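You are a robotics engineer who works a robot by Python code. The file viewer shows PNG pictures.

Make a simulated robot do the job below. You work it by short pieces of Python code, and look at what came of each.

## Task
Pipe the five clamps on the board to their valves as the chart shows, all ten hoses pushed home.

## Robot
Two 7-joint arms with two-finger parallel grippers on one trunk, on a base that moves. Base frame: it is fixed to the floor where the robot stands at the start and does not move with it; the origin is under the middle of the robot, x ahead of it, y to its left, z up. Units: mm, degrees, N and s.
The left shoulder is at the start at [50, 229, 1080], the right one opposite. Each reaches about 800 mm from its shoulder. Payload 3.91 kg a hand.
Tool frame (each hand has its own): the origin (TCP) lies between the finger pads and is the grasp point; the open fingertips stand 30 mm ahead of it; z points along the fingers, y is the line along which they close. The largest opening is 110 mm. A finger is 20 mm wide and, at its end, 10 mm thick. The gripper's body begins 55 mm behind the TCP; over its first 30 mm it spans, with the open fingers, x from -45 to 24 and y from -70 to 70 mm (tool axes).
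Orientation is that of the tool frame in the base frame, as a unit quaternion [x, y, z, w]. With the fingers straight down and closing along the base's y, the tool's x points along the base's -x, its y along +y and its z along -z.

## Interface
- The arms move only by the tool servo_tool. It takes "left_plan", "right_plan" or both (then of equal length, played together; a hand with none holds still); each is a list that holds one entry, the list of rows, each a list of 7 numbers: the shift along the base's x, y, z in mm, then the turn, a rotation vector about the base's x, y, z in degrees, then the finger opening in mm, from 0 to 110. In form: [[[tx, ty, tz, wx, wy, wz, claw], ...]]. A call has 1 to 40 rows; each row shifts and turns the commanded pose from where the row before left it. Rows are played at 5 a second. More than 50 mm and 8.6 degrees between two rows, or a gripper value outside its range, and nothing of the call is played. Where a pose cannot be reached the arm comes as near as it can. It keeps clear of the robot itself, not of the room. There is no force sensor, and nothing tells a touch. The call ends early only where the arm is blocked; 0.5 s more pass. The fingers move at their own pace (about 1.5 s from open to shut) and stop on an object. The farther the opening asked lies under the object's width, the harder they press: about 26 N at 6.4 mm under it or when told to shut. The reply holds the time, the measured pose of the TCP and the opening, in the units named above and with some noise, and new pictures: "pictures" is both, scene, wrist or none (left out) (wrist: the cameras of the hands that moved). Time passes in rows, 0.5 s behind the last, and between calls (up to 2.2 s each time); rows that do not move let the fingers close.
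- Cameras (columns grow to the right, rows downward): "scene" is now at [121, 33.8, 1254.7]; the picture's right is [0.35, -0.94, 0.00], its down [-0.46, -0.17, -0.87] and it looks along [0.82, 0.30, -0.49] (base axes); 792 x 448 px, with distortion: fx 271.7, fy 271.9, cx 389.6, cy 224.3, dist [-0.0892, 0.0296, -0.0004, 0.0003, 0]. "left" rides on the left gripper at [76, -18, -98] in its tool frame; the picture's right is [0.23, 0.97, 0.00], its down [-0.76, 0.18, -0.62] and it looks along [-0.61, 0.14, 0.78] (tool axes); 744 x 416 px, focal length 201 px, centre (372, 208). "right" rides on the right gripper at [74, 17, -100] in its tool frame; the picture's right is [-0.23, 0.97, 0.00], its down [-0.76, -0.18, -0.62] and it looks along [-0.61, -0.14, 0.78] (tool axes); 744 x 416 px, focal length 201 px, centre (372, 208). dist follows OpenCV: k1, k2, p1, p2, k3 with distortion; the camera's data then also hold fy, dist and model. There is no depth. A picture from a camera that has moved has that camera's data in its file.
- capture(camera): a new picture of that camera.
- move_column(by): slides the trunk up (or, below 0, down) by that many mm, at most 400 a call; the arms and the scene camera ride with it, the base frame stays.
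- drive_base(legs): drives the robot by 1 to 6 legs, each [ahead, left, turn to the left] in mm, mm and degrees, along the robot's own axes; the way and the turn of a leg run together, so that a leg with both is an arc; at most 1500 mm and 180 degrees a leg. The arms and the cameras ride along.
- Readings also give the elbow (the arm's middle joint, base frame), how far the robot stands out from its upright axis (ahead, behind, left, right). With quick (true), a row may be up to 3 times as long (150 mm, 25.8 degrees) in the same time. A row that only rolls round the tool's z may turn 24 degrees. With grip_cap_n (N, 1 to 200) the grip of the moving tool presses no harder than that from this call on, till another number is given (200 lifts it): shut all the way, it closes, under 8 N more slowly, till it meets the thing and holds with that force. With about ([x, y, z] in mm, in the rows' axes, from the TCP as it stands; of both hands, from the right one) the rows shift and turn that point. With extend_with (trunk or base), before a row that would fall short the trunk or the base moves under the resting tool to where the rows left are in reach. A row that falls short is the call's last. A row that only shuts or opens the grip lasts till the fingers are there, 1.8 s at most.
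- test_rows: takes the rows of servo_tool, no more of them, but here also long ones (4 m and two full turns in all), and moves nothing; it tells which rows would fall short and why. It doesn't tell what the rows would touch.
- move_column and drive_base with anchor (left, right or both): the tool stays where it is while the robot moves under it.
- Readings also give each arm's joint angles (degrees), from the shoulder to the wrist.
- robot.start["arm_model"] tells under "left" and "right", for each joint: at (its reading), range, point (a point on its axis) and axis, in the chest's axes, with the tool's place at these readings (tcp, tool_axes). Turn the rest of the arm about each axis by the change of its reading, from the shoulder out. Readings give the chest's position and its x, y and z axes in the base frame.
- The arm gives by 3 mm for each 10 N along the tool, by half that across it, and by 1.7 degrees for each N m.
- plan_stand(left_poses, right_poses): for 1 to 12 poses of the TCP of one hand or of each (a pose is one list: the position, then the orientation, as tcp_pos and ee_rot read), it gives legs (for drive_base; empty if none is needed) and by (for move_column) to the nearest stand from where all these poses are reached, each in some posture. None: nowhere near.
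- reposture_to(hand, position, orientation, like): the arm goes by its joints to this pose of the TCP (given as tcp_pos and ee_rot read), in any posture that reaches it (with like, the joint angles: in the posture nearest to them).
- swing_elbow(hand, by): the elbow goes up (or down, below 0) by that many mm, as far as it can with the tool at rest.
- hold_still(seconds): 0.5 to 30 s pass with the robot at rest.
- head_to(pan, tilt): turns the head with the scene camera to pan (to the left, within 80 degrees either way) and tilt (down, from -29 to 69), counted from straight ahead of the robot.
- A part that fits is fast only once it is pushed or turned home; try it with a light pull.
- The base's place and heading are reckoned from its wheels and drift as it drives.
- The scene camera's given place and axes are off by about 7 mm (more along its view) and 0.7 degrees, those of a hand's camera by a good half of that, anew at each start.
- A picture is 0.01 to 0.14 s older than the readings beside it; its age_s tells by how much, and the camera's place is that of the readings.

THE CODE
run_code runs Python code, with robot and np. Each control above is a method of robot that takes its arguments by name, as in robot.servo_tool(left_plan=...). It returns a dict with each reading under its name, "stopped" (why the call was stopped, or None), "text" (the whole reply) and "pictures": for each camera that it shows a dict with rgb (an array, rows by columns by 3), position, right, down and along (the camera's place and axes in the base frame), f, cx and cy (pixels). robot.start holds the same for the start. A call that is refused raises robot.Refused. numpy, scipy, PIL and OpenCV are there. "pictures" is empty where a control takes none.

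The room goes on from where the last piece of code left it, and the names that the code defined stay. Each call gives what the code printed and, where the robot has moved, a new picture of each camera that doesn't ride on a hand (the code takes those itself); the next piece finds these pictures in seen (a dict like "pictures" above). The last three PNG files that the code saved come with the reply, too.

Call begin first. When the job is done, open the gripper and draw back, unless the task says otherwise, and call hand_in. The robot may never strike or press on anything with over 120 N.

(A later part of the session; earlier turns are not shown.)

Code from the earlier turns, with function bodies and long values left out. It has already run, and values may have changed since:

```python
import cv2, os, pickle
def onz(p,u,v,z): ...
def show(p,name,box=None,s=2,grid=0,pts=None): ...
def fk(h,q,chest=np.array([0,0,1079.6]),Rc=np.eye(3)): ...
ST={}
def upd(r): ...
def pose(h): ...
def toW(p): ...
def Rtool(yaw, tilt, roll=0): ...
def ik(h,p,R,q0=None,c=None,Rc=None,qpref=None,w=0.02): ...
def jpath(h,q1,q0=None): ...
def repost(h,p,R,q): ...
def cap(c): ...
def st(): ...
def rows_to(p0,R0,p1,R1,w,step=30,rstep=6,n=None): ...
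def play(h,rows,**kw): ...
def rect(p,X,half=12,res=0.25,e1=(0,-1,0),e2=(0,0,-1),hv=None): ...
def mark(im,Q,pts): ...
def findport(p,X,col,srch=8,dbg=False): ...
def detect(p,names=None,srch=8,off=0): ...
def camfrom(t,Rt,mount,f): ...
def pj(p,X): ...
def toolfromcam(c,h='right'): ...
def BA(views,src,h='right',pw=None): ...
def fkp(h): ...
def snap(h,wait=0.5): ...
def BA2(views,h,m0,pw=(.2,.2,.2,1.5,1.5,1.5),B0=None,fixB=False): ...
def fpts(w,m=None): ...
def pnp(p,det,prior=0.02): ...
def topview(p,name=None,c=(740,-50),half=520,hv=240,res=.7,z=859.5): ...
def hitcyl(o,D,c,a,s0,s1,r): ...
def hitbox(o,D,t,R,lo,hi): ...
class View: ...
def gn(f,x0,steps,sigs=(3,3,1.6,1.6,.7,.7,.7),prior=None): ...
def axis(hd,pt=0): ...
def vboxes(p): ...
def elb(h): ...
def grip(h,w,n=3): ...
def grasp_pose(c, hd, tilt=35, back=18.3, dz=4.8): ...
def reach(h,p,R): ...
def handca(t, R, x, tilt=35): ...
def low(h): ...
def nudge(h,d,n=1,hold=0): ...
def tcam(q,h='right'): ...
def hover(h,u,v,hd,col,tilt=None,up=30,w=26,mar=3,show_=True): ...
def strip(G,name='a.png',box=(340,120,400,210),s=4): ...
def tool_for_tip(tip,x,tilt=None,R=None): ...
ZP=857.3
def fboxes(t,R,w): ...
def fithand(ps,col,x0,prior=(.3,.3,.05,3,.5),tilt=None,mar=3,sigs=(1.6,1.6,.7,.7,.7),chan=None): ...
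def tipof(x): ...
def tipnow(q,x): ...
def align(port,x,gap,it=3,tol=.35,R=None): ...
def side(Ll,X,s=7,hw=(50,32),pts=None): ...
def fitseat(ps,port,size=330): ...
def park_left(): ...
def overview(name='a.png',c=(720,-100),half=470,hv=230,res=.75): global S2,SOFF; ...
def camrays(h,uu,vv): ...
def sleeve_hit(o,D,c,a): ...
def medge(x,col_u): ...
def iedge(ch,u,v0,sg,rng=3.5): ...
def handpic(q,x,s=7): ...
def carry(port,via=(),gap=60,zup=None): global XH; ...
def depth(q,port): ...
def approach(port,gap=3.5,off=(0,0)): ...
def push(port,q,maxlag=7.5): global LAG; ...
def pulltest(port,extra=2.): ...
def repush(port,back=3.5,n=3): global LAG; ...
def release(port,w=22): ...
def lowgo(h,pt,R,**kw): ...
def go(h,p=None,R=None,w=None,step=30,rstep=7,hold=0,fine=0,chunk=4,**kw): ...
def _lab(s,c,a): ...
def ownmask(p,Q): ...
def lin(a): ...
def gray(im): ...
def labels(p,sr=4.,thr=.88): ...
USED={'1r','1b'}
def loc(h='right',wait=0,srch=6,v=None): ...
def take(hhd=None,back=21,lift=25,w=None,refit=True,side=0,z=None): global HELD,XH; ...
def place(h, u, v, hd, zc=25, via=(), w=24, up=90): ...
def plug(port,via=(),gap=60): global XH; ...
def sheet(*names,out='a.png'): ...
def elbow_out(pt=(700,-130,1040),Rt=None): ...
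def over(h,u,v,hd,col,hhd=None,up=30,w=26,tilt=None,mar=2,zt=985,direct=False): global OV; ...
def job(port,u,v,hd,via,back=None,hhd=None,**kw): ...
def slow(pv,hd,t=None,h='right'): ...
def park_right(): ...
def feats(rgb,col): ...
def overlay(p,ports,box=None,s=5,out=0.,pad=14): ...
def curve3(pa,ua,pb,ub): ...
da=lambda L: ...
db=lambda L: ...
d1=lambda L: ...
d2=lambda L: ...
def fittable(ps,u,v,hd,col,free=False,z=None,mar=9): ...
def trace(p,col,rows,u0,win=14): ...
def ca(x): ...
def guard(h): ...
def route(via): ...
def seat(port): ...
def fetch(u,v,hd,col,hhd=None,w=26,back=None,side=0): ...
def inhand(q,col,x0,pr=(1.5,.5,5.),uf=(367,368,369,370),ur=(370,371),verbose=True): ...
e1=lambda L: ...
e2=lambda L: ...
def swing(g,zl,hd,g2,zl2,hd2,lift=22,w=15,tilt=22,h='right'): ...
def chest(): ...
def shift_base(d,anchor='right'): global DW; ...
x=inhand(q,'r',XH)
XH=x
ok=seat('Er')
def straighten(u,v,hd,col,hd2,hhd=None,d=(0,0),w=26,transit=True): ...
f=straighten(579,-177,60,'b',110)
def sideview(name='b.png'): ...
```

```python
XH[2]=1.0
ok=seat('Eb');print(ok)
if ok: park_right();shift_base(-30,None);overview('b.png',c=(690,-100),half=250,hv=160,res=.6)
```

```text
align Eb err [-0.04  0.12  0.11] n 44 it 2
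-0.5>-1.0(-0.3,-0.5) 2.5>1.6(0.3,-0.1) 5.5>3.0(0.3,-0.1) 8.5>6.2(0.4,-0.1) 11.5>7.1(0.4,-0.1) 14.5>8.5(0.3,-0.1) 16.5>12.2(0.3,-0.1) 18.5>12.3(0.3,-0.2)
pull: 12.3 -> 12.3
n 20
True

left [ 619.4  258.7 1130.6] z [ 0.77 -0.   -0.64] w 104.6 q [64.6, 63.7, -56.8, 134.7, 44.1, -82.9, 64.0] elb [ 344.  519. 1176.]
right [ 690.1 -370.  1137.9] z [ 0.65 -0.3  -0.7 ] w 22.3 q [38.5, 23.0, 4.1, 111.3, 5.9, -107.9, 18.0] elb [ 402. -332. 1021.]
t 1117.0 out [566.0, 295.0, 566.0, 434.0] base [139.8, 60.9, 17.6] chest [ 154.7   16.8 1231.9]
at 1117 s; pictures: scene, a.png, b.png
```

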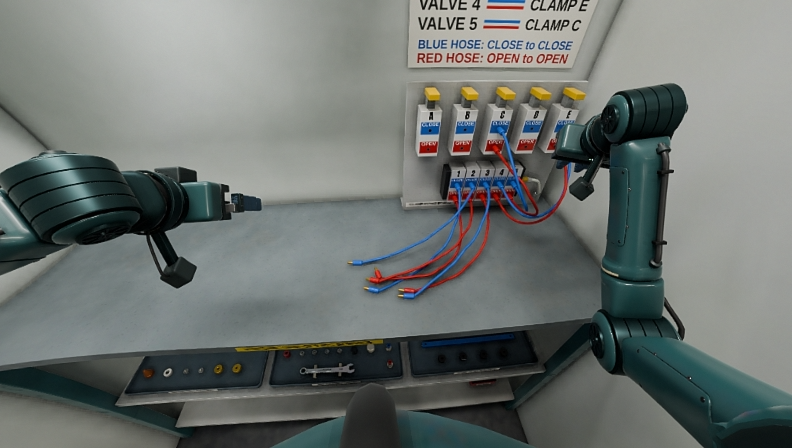

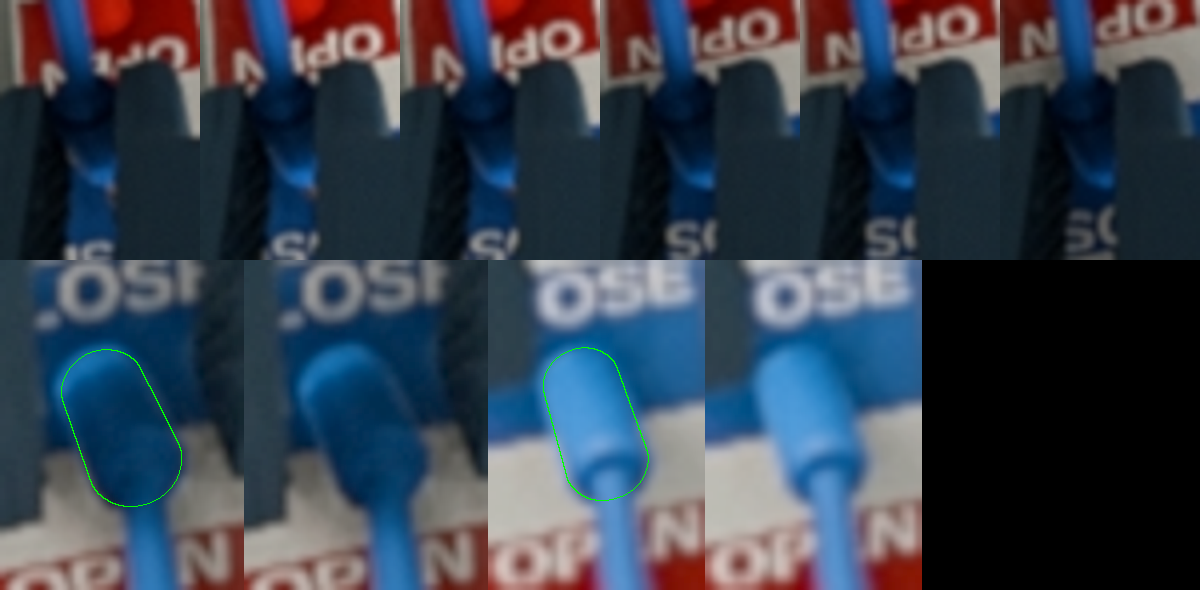

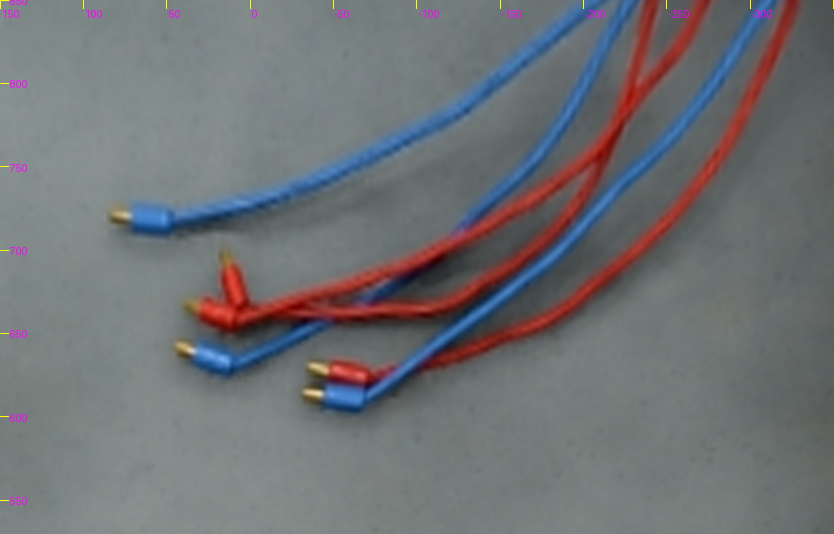

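```python
def park_right():
    p,R=fkp('right')
    if p[2]<1040: go('right',[min(p[0],660),p[1],1060],None,chunk=3)
    go('right',[700,-330,1200],Rtool(-15,50),chunk=3)
park_right();q=loc(wait=.5);print(q['n'],q['x'])
upd(robot.swing_elbow(hand='left',by=-90))
go('left',[630,-40,990],Rtool(-45,30),w=15)
swing([634,-106],860,-55,[595,-162],858,-42,lift=45,h='left')
go('left',[600,0,1020],Rtool(-40,35));park_left();overview('b.png',c=(660,-100),half=250,hv=160,res=.6)
```

```text
47 [-0.23 -0.37 -1.27  0.05  0.14 -0.  ]
w 5.3
5.3
5.3
at 1144 s; pictures: scene, a.png, b.png
```

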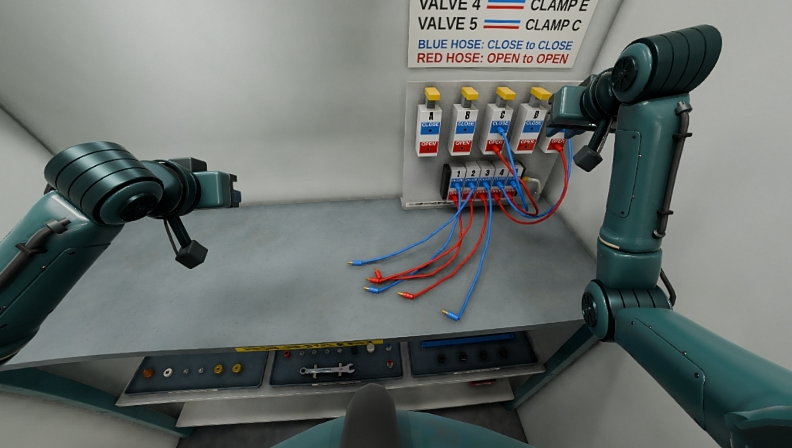

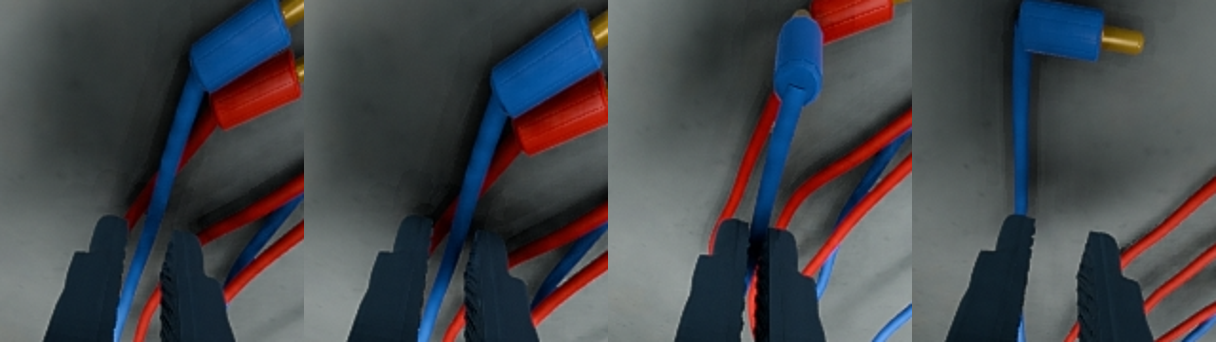

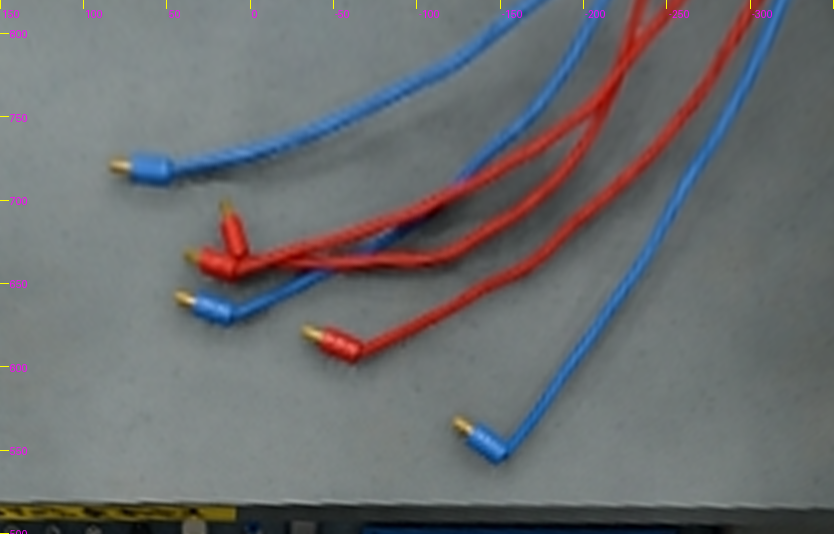

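```python
ok=fetch(617,-43,68,'r',w=23);os.replace('a.png','d.png') if ok else None
assert ok and 18<XH[0]<23.5 and abs(XH[2])<6
route([([640,-80,960],50,35),([690,-100,1050],20,38)])
carry('Ar',via=[([750,-128,1102],0)]);sheet('d.png','a.png');st()
```

```text
fit [618.  -43.5 857.4] 67.0 16
refit [617.9 -43.7 857.4] 66.9 12
low [610.1 -62.2 850.4] want [609.8 -62.6 849.7]
w 11.5 11.5
inhand [19.1  7.1  1.3] tip [32.1  7.8  0.4] F185.5/6 F185.7/3 F189.4/-14 F189.7/-13 R161.4/115 R162.2/116 res [ 2.3  2.5 -1.  -1.1  0.2 -0. ]
inhand [19.   7.   0.8] tip [32.   7.4  0.4] F187.5/70 F187.8/74 F188.2/70 F188.4/71 R161.4/114 R162.2/111 res [-0.   0.1 -0.  -0.1  0.1 -0.1]
n 34
left [ 649.9  262.1 1125.8] z [ 0.77  0.   -0.64] w 18.4 q [43.1, 46.7, -29.9, 128.0, 34.7, -92.8, 45.9] elb [ 362.  467. 1084.]
right [ 778.2 -130.9 1102.1] z [ 0.48  0.   -0.88] w 11.5 q [55.8, 2.8, -17.2, 81.6, 10.4, -106.8, 18.4] elb [ 473. -217. 1074.]
t 1164.8 out [646.0, 295.0, 520.0, 295.0] base [139.7, 60.8, 17.6] chest [ 154.2   17.1 1231.2]
at 1165 s; pictures: scene, a.png
```

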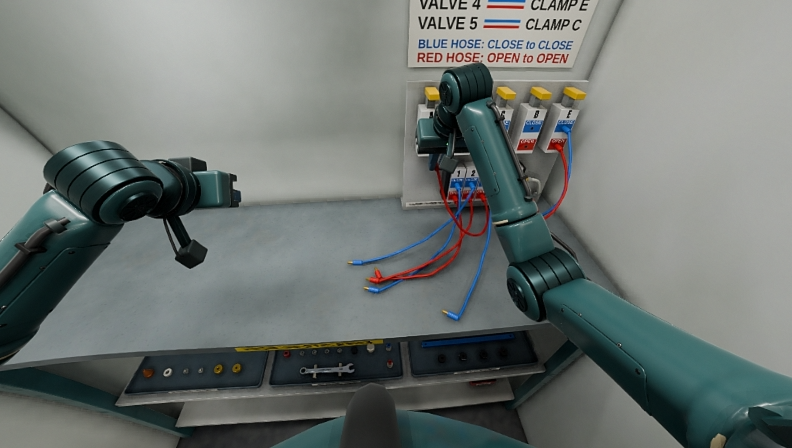

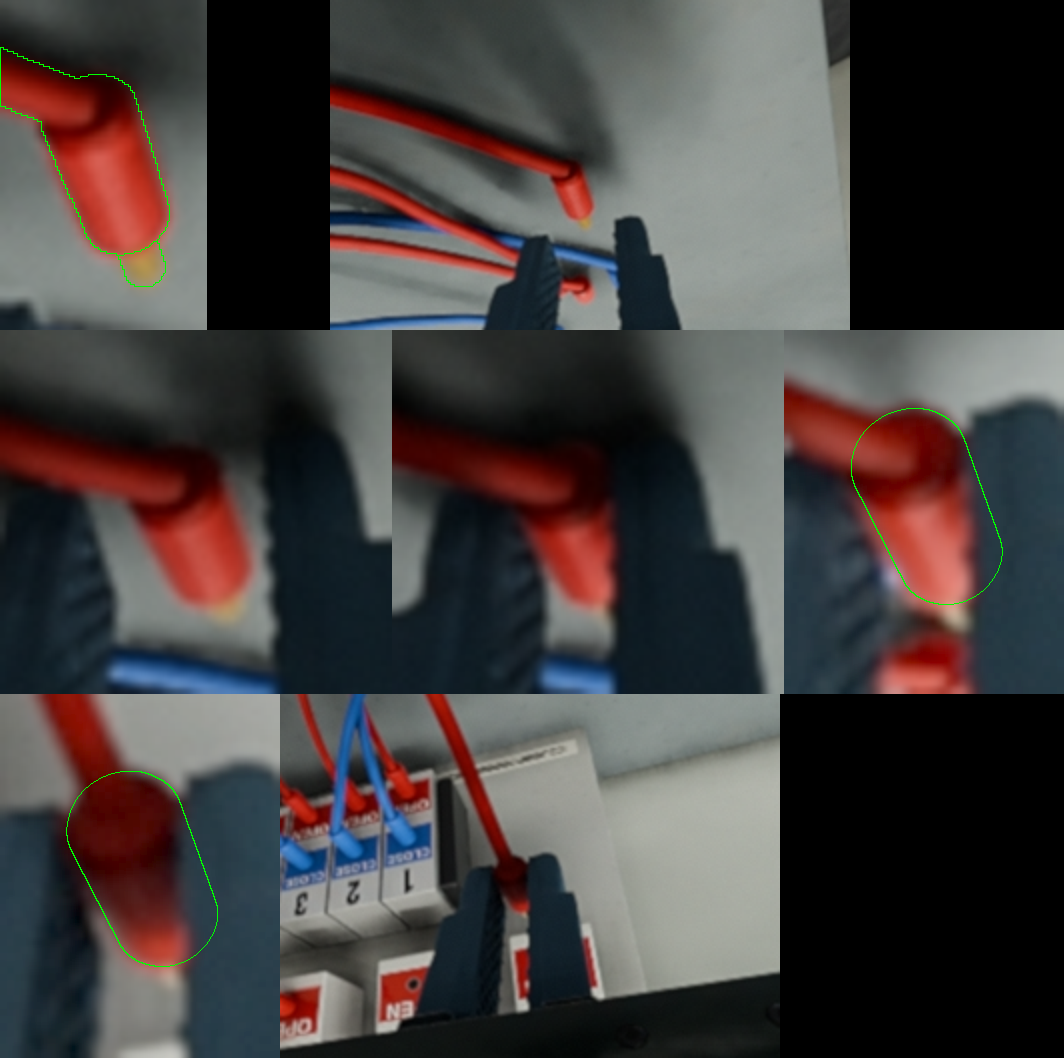

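```python
seat('Ar')
```

```text
align Ar err [-0.72  0.1  -0.18] n 44 it 3
0.2>0.2(-0.0,0.6) 3.2>1.7(0.0,0.5) 6.2>4.5(-0.1,0.6) 9.2>5.5(-0.1,0.6) 12.2>6.9(-0.1,0.7) 15.2>10.9(-0.1,0.6) 17.2>11.4(-0.2,0.5)
pull: 11.3 -> 11.3
n 53
at 1177 s; pictures: scene, a.png
```

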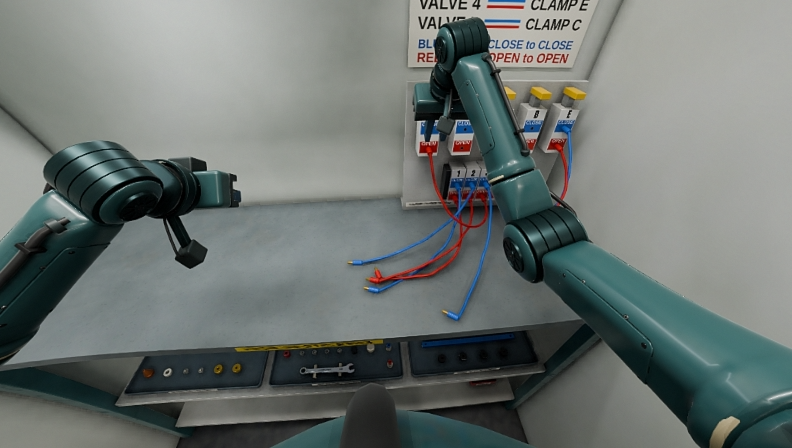

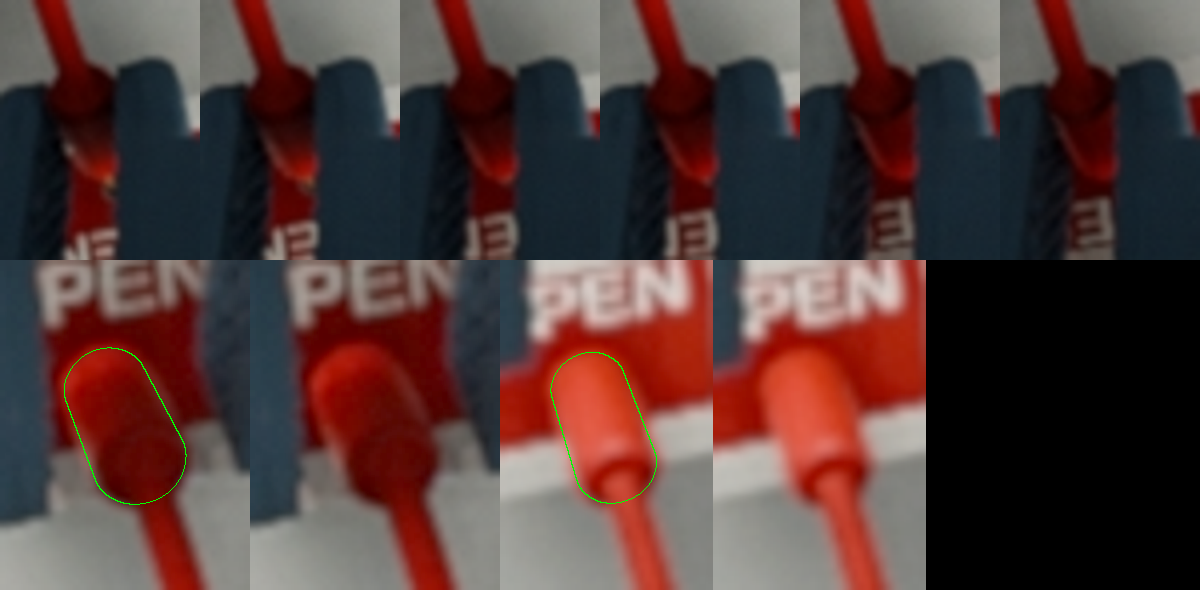

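```python
park_right()
overview('b.png',c=(660,-100),half=250,hv=160,res=.6)
print(USED)
```

```text
{'2r', 'Eb', '4r', '1b', 'Cr', '5r', '4b', '3b', 'Ar', '5b', '1r', 'Er', '2b', 'Cb', '3r'}
at 1180 s; pictures: scene, b.png
```

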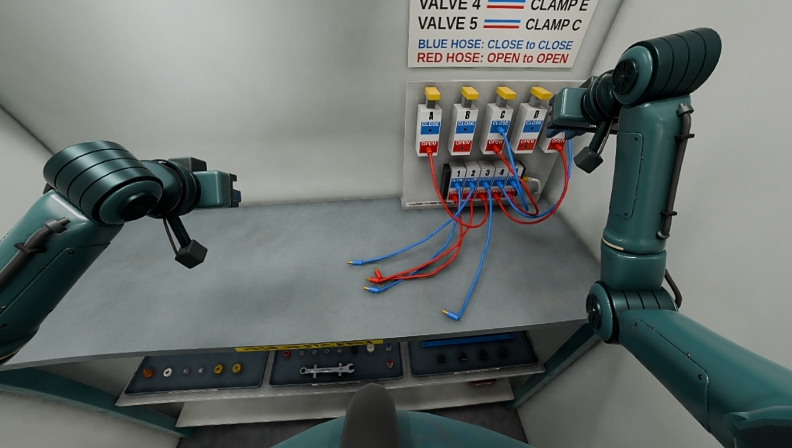

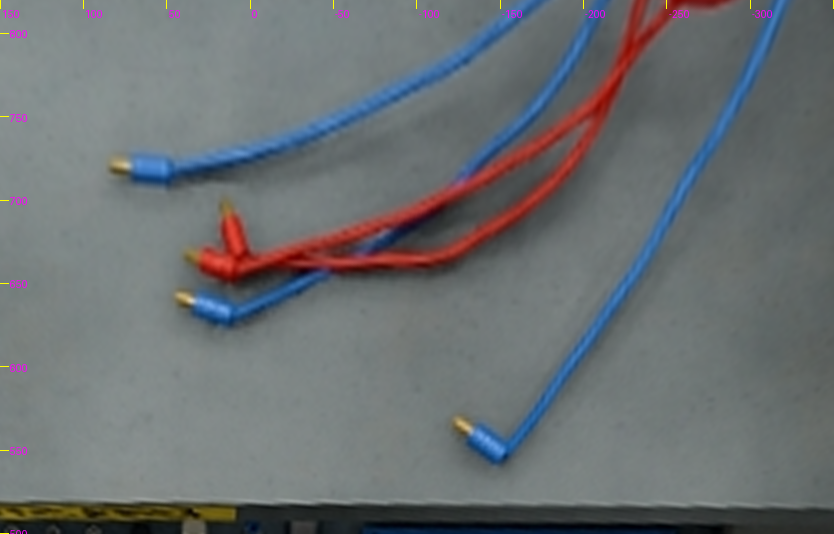

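```python
f=straighten(563,-133,50,'b',112);print(f);st()
```

```text
fit [ 560.5 -132.2  857.4] 53.1 23
refit [ 559.9 -132.   857.4] 53.4 27
low [ 554.2 -142.4  850.3] want [ 552.7 -141.7  849.7]
w 11.4 11.4
inhand [11.7  7.4 -0.5] tip [24.7  7.1  0.4] F184.2/86 F184.2/81 F184.1/81 F184.0/83 R155.8/0 R163.3/6 res [-0.2 -0.   0.1  0.1  1.9 -3.9]
w 11.4
[ 539.   -129.42  857.43]
left [ 651.2  260.5 1127.8] z [ 0.77  0.   -0.64] w 18.4 q [43.0, 46.7, -29.9, 128.0, 34.7, -92.8, 45.9] elb [ 361.  466. 1084.]
right [ 545.9 -146.5  912.5] z [-0.19  0.47 -0.86] w 22.4 q [23.2, 33.9, -26.4, 104.1, 71.9, -100.8, -72.5] elb [ 328. -375.  995.]
t 1199.0 out [528.0, 295.0, 520.0, 467.0] base [139.7, 60.8, 17.6] chest [ 153.6   16.7 1232.3]
at 1199 s; pictures: scene, a.png
```

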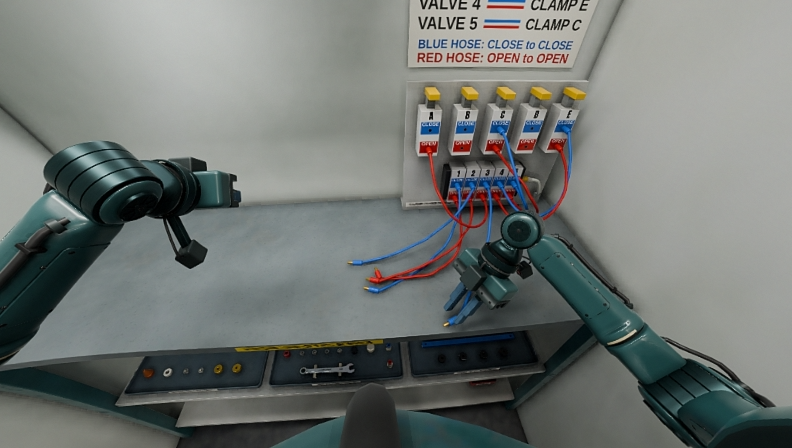

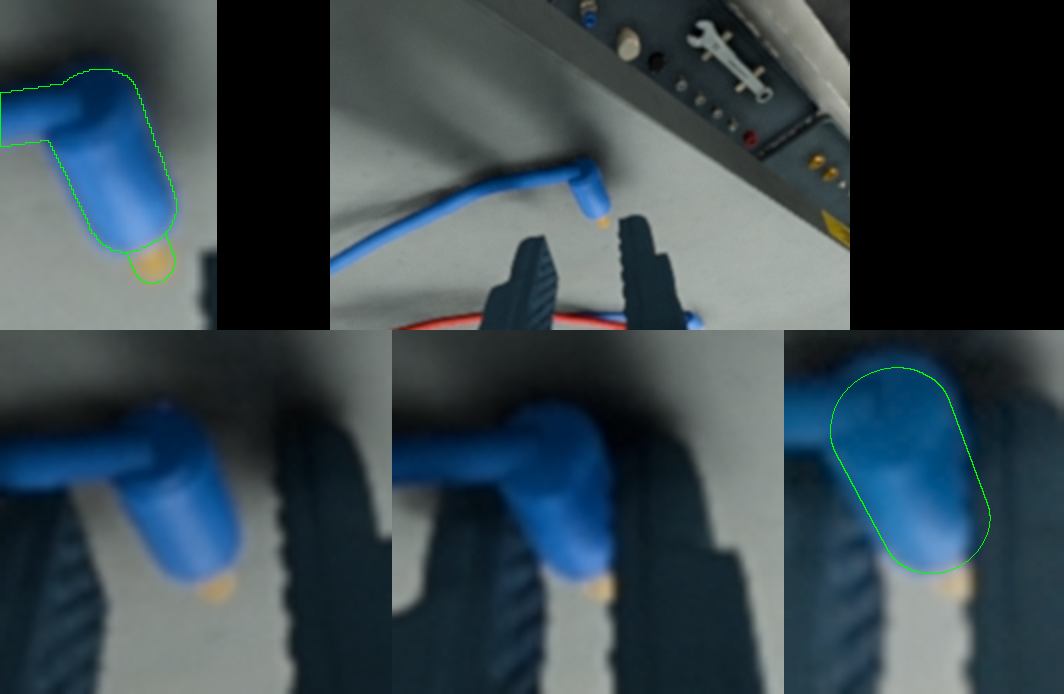

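```python
print(over('right',f[0],f[1],112,'b',direct=True,up=25,w=26))
```

```text
fit [ 538.7 -129.4  857.4] 111.5 23
True
at 1200 s; pictures: scene, b.png
```

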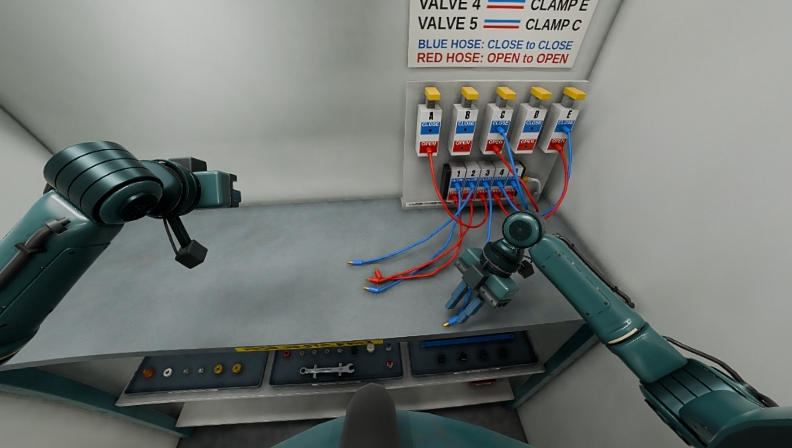

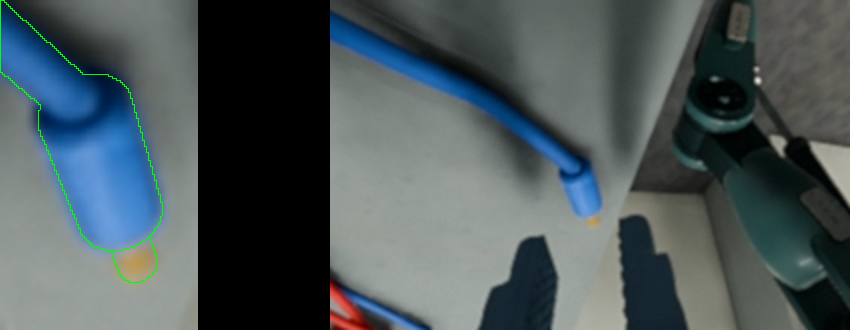

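```python
take(back=21.5,lift=20);st()
```

```text
refit [ 538.3 -129.5  857.4] 111.3 18
low [ 545.8 -149.3  850.6] want [ 546.1 -149.5  849.7]
w 11.7 11.7
inhand [20.   7.1  2.3] tip [33.   8.3  0.4] F188.4/62 F188.8/60 F189.1/53 F189.4/47 R162.0/101 R162.6/94 res [-0.1  0.1  0.  -0.   0.2  0.1]
left [ 651.1  260.4 1127.8] z [ 0.77  0.   -0.64] w 18.4 q [43.0, 46.7, -29.9, 128.0, 34.7, -92.8, 45.9] elb [ 361.  466. 1084.]
right [ 550.2 -155.   902.3] z [-0.18  0.46 -0.87] w 11.7 q [22.6, 34.7, -26.3, 102.4, 71.9, -99.3, -74.4] elb [ 323. -380. 1001.]
t 1206.6 out [528.0, 295.0, 520.0, 471.0] base [139.7, 60.8, 17.6] chest [ 153.6   16.7 1232.3]
at 1207 s; pictures: scene, a.png
```

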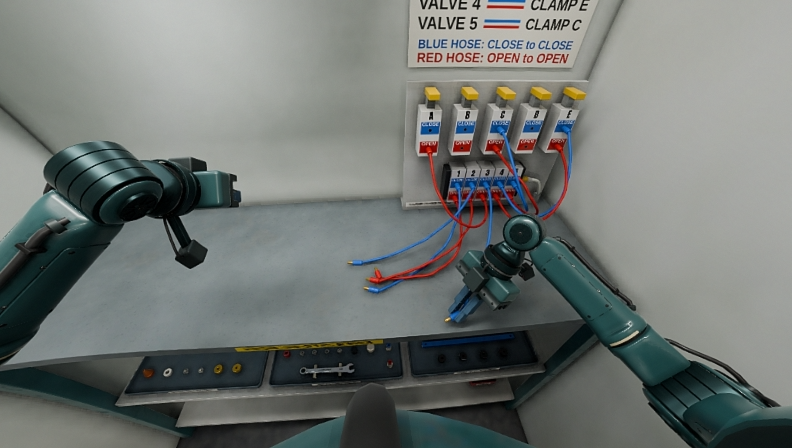

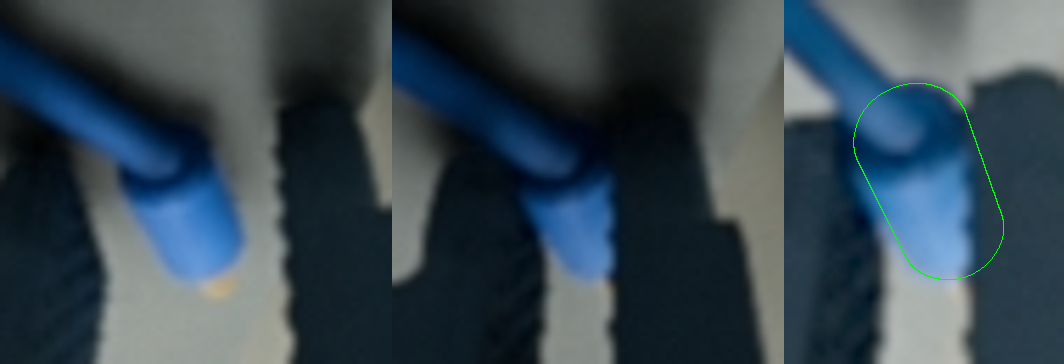

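```python
route([([600,-155,950],85,34),([640,-150,1030],45,40),([690,-135,1125],8,38)])
carry('Ab',via=[([750,-131,1152],0)]);st()
```

```text
inhand [20.1  7.   0.3] tip [33.1  7.2  0.4] F187.5/100 F187.9/106 F188.7/136 F189.2/167 R162.1/101 R162.7/97 res [ 0.2  0.4 -0.2 -0.5  0.   0. ]
n 40
left [ 651.1  260.4 1127.8] z [ 0.77  0.   -0.64] w 18.4 q [43.0, 46.7, -29.9, 128.0, 34.7, -92.8, 45.9] elb [ 361.  466. 1084.]
right [ 779.3 -132.4 1148. ] z [ 0.47 -0.01 -0.89] w 11.7 q [65.2, 8.5, -25.8, 78.8, 22.6, -109.8, 25.5] elb [ 495. -247. 1121.]
t 1219.9 out [645.0, 295.0, 520.0, 331.0] base [139.7, 60.8, 17.6] chest [ 153.6   16.7 1232.3]
at 1220 s; pictures: scene, a.png
```

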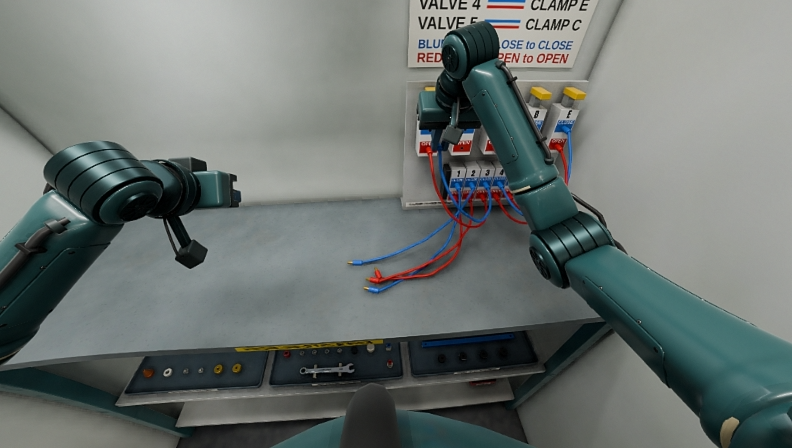

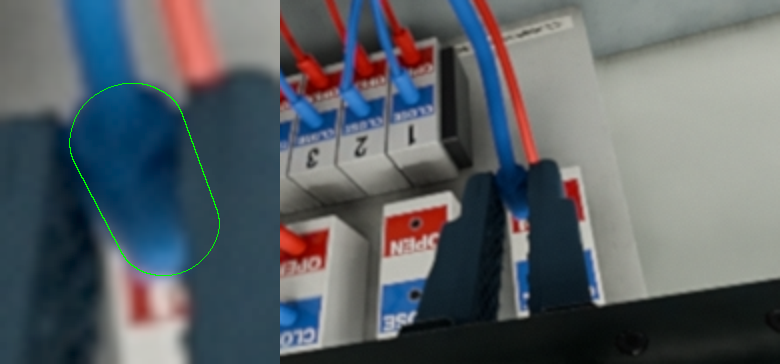

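```python
print([j['range'] for j in robot.start['arm_model']['right']['joints']] if 'joints' in robot.start['arm_model']['right'] else robot.start['arm_model']['right'].keys())
upd(robot.swing_elbow(hand='right',by=40));st()
```

```text
dict_keys(['at', 'range', 'point', 'axis', 'slides', 'tcp', 'tool_axes'])
left [ 651.1  260.3 1127.9] z [ 0.77  0.   -0.64] w 18.4 q [43.1, 46.7, -29.9, 128.0, 34.8, -92.9, 45.9] elb [ 361.  466. 1084.]
right [ 778.2 -132.  1147.1] z [ 0.47 -0.01 -0.89] w 11.7 q [72.2, 18.4, -42.5, 78.7, 40.4, -103.4, 36.5] elb [ 496. -294. 1154.]
t 1220.8 out [645.0, 295.0, 520.0, 387.0] base [139.7, 60.8, 17.6] chest [ 153.7   16.6 1231.6]
at 1221 s; pictures: scene
```

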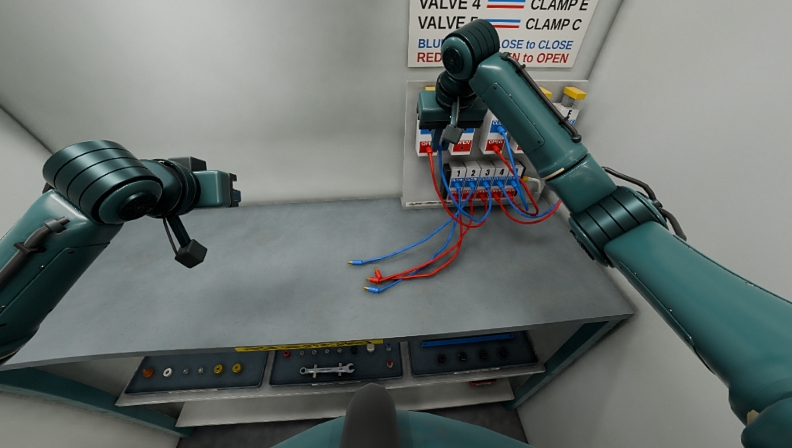

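```python
print(seat('Ab'));st()
```

```text
align Ab err [ 0.37 -0.22 -0.12] n 48 it 2
-0.9>-0.0(-0.2,0.2) 2.1>1.9(-0.2,0.3) 5.1>3.6(-0.3,0.2) 8.1>6.3(-0.3,0.2) 11.1>7.5(-0.3,0.3) 14.1>11.4(-0.3,0.2) 16.1>12.4(-0.3,0.2) 18.1>12.4(-0.3,0.1)
pull: 12.4 -> 12.4
n 48
True
left [ 651.5  260.7 1127.2] z [ 0.77  0.   -0.64] w 18.4 q [43.1, 46.7, -29.9, 128.0, 34.7, -92.9, 45.9] elb [ 361.  466. 1084.]
right [ 810.7 -131.  1200.3] z [ 0.49 -0.01 -0.87] w 22.5 q [80.8, 13.4, -41.2, 65.5, 39.1, -101.6, 30.6] elb [ 511. -268. 1196.]
t 1232.5 out [679.0, 295.0, 520.0, 361.0] base [139.7, 60.8, 17.6] chest [ 155.3   16.3 1231.7]
at 1232 s; pictures: scene, a.png
```

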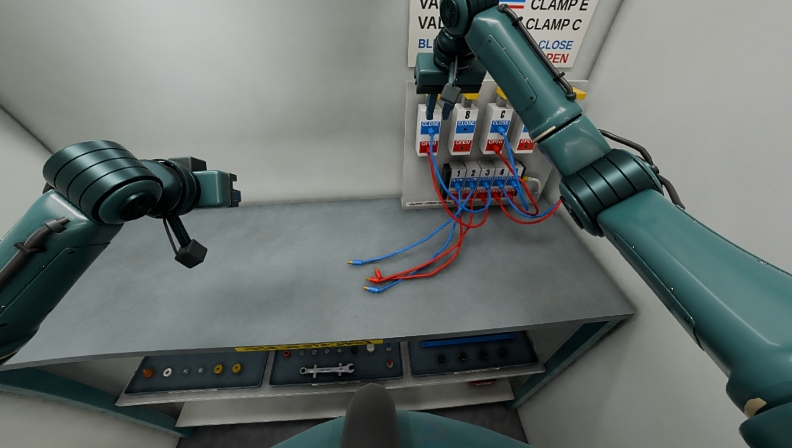

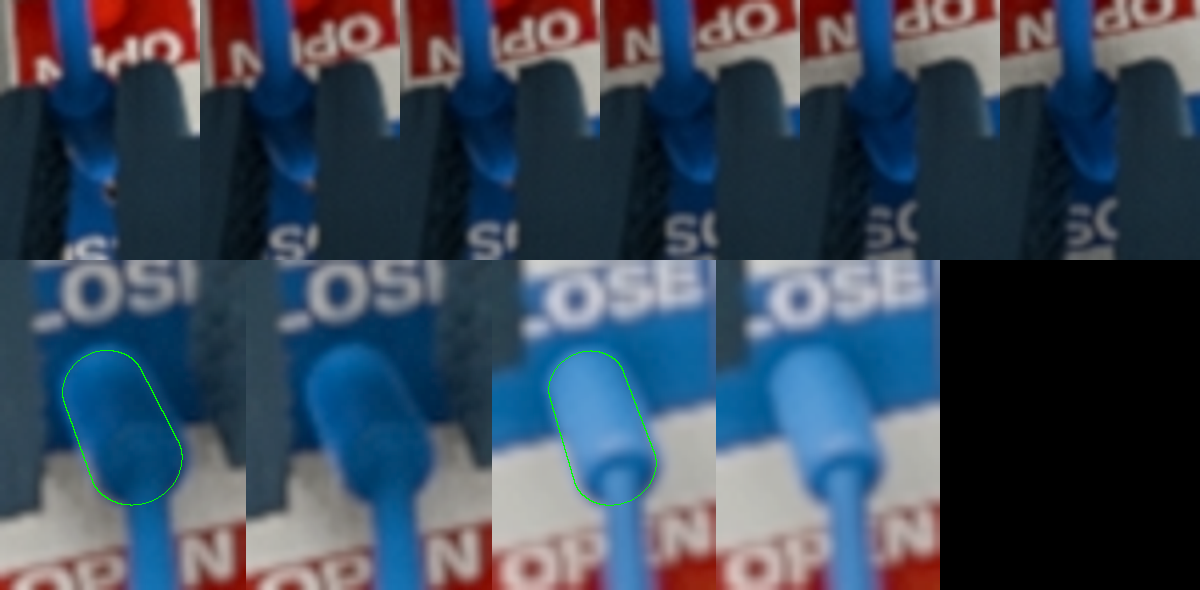

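```python
go('right',[720,-150,1200],Rtool(10,45),chunk=3)
go('right',[690,-170,1060],Rtool(10,45),w=60,chunk=3)
Va=snap('right');show(np.array(show(Va,None,box=(100,0,650,300),s=2.4))[::-1,::-1],'a.png',s=1)
go('left',[720,20,1040],Rtool(-62,55),w=105);Vb=snap('left');show(np.array(show(Vb,None,box=(100,0,650,300),s=2.4))[::-1,::-1],'b.png',s=1);st()
```

```text
left [ 721.8   18.7 1039.5] z [ 0.39 -0.72 -0.57] w 105.4 q [50.8, 21.9, -47.2, 89.3, 66.8, -57.4, -18.2] elb [ 436.  351. 1056.]
right [ 690.  -168.4 1059.4] z [ 0.69  0.12 -0.71] w 59.7 q [42.2, 40.0, -37.9, 117.0, 33.7, -83.5, 38.3] elb [ 385. -401. 1062.]
t 1242.5 out [637.0, 295.0, 404.0, 491.0] base [139.7, 60.8, 17.6] chest [ 153.4   17.  1233.5]
at 1242 s; pictures: scene, a.png, b.png
```

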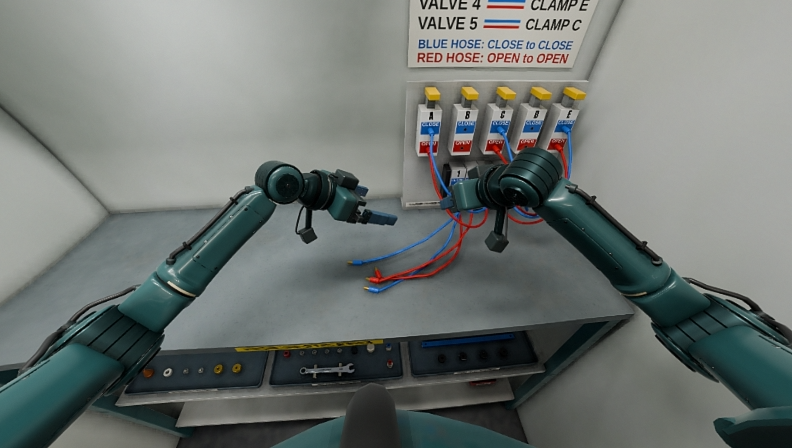

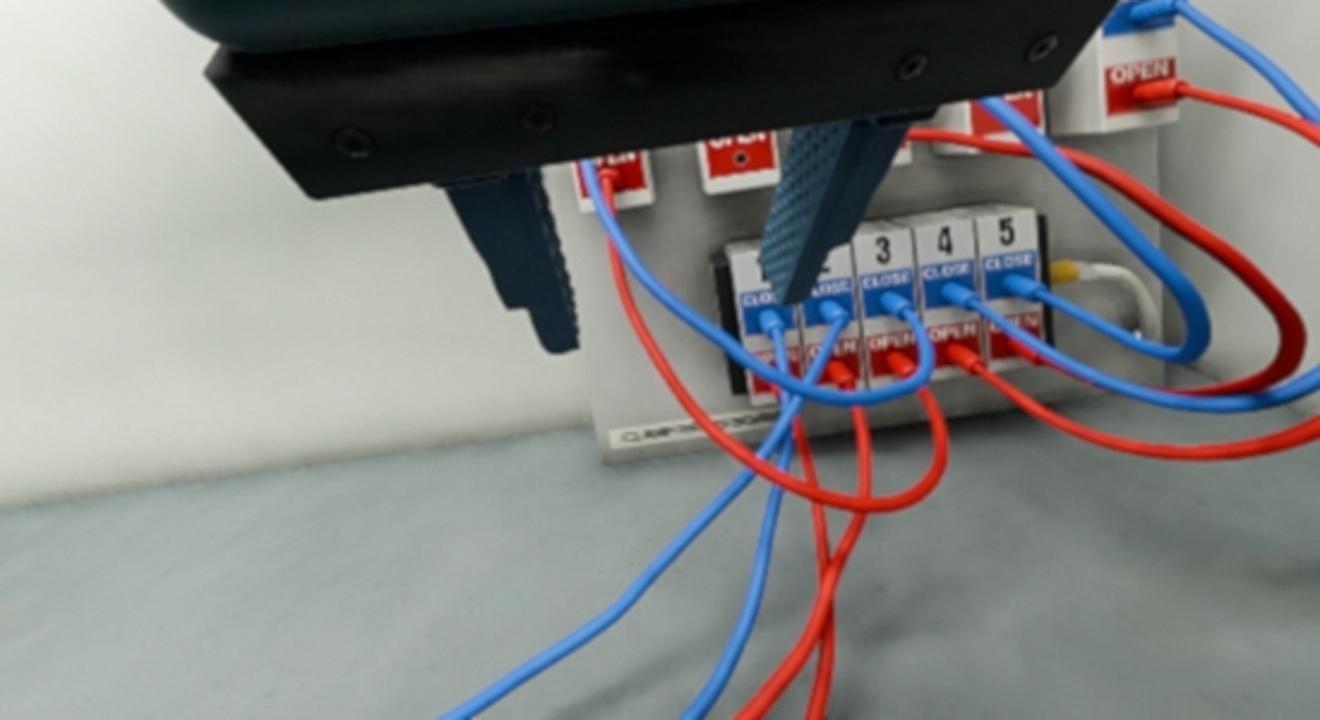

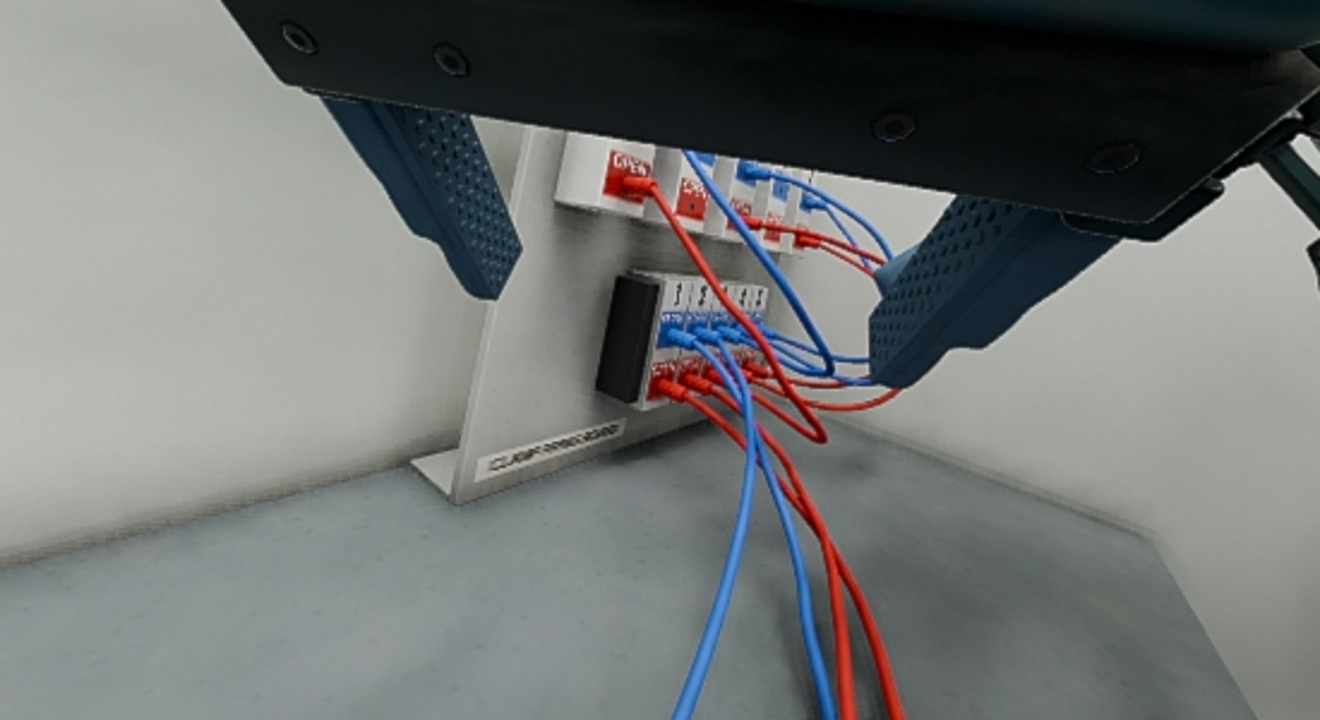

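```python
park_right()
lowgo('left',[679,-88,930],Rtool(-72,22),w=15);V1=snap('left')
lowgo('left',[679,-88,895],Rtool(-72,22),w=15,fine=1);V2=snap('left')
H2=np.array([(657.5,8,862),(665,-33,867),(677,-83,872),(697,-133,877)]);H1=np.array([(661,-28,861),(661,-76,863),(662,-106,862.5),(671,-130,864.5)])
import cv2
def mark(V,P,box=(200,0,560,260),s=2.):
    im=np.ascontiguousarray(np.array(show(V,None,box=box,s=s)))
    for X in P:
        for u,v in pj(V,np.array(X,float)): cv2.circle(im,(int((u-box[0]+.5)*s),int((v-box[1]+.5)*s)),3,(0,255,0),-1)
    return im
show(np.hstack([mark(V1,[H1,H2]),mark(V2,[H1,H2])]),'a.png',s=1);st()
```

```text
left [678.5 -85.6 926.4] z [ 0.11 -0.36 -0.93] w 15.2 q [60.8, -1.7, -67.2, 62.5, 59.9, -73.9, -16.4] elb [ 476.  223. 1089.]
right [ 700.9 -330.1 1199.3] z [ 0.74 -0.2  -0.64] w 59.7 q [49.0, 38.9, -12.2, 112.3, 27.3, -104.3, 31.1] elb [ 404. -400. 1089.]
t 1253.6 out [582.0, 295.0, 295.0, 492.0] base [139.7, 60.8, 17.6] chest [ 154.9   16.2 1232.6]
at 1254 s; pictures: scene, a.png
```

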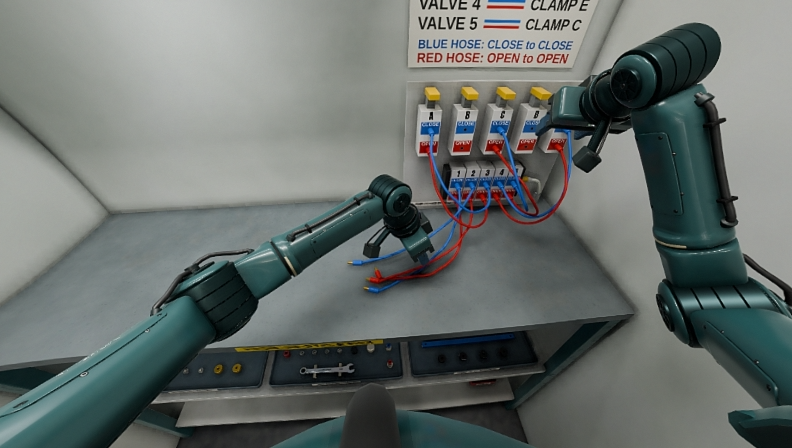

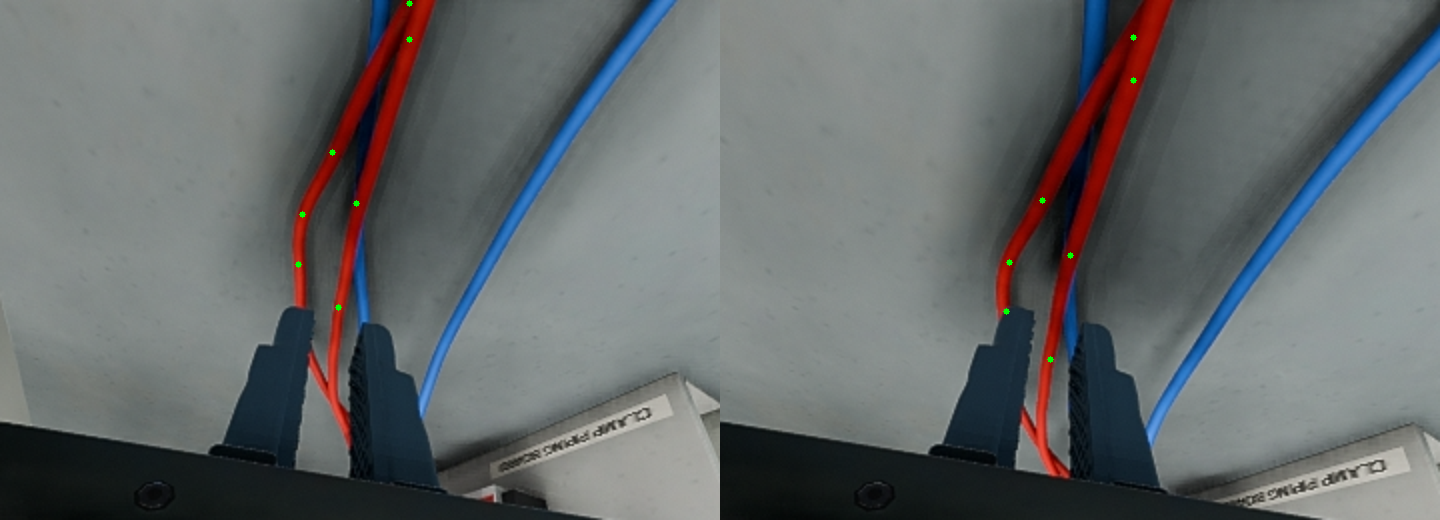

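```python
swing([681,-94],866.5,-70,[632,-130],856,-42,lift=38,w=15,h='left');st()
overview('b.png',c=(660,-100),half=250,hv=160,res=.6)
```

```text
w 5.3
5.3
5.3
left [ 630.8 -127.4  947.8] z [ 0.27 -0.25 -0.93] w 18.3 q [57.7, -6.8, -69.0, 74.4, 41.6, -82.6, 27.9] elb [ 465.  192. 1072.]
right [ 700.8 -330.1 1199.2] z [ 0.74 -0.2  -0.64] w 59.7 q [49.1, 38.9, -12.3, 112.3, 27.3, -104.3, 31.1] elb [ 404. -400. 1089.]
t 1266.7 out [582.0, 295.0, 295.0, 492.0] base [139.7, 60.8, 17.6] chest [ 154.9   16.2 1232.1]
at 1267 s; pictures: scene, a.png, b.png
```

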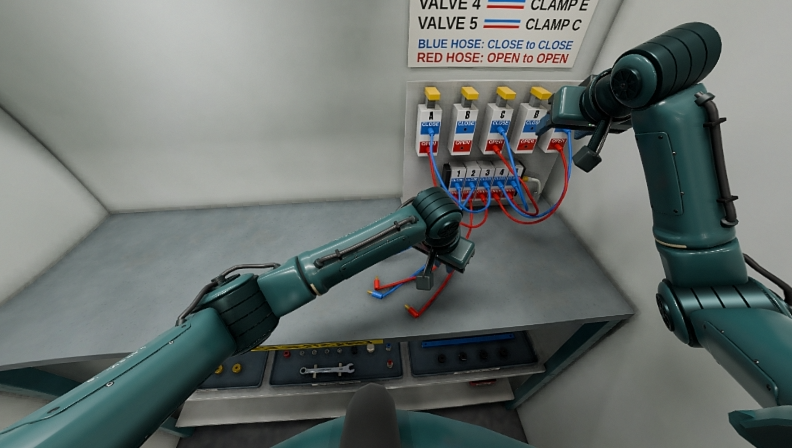

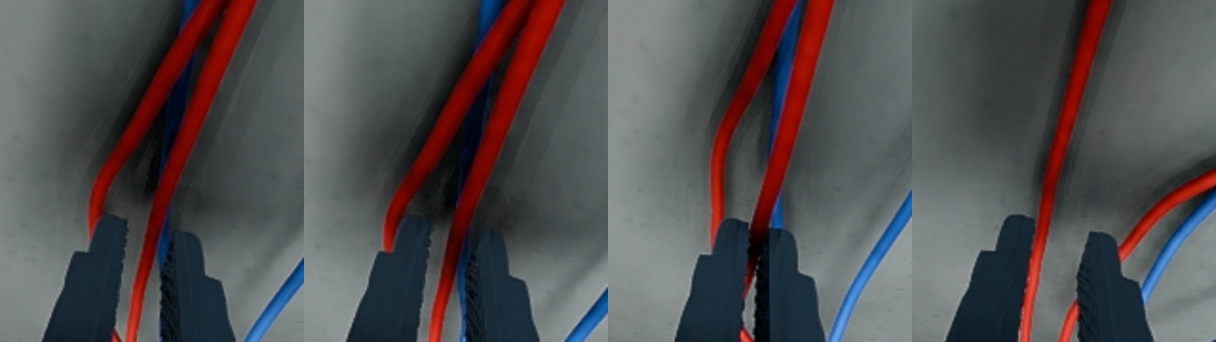

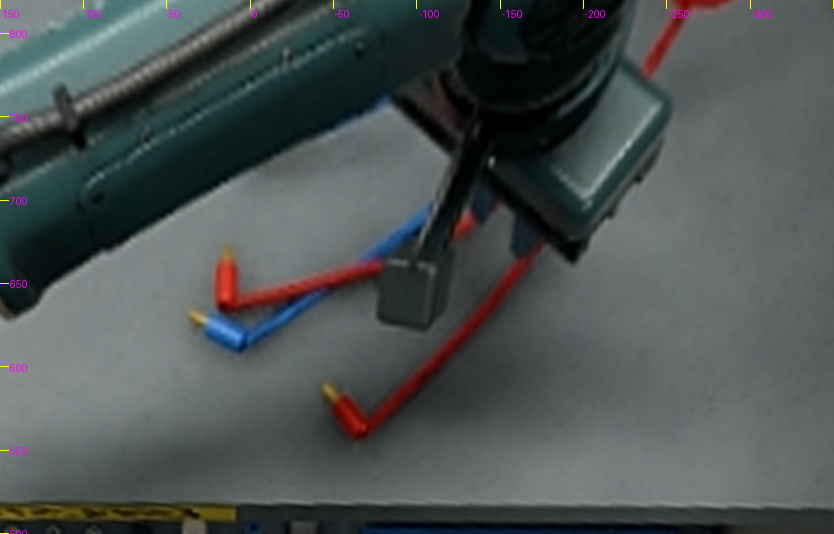

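```python
go('left',[640,-40,1060],Rtool(-30,40));park_left()
overview('b.png',c=(690,-120),half=250,hv=190,res=.6);st()
```

```text
left [ 651.1  260.9 1129.8] z [ 0.76 -0.   -0.65] w 18.3 q [49.0, 52.4, -37.5, 127.7, 38.9, -88.6, 51.0] elb [ 363.  485. 1117.]
right [ 701.  -330.4 1199. ] z [ 0.74 -0.2  -0.64] w 59.7 q [49.0, 38.9, -12.2, 112.3, 27.3, -104.2, 31.1] elb [ 404. -400. 1089.]
t 1272.6 out [582.0, 295.0, 539.0, 492.0] base [139.7, 60.8, 17.6] chest [ 155.    16.1 1232.7]
at 1273 s; pictures: scene, b.png
```

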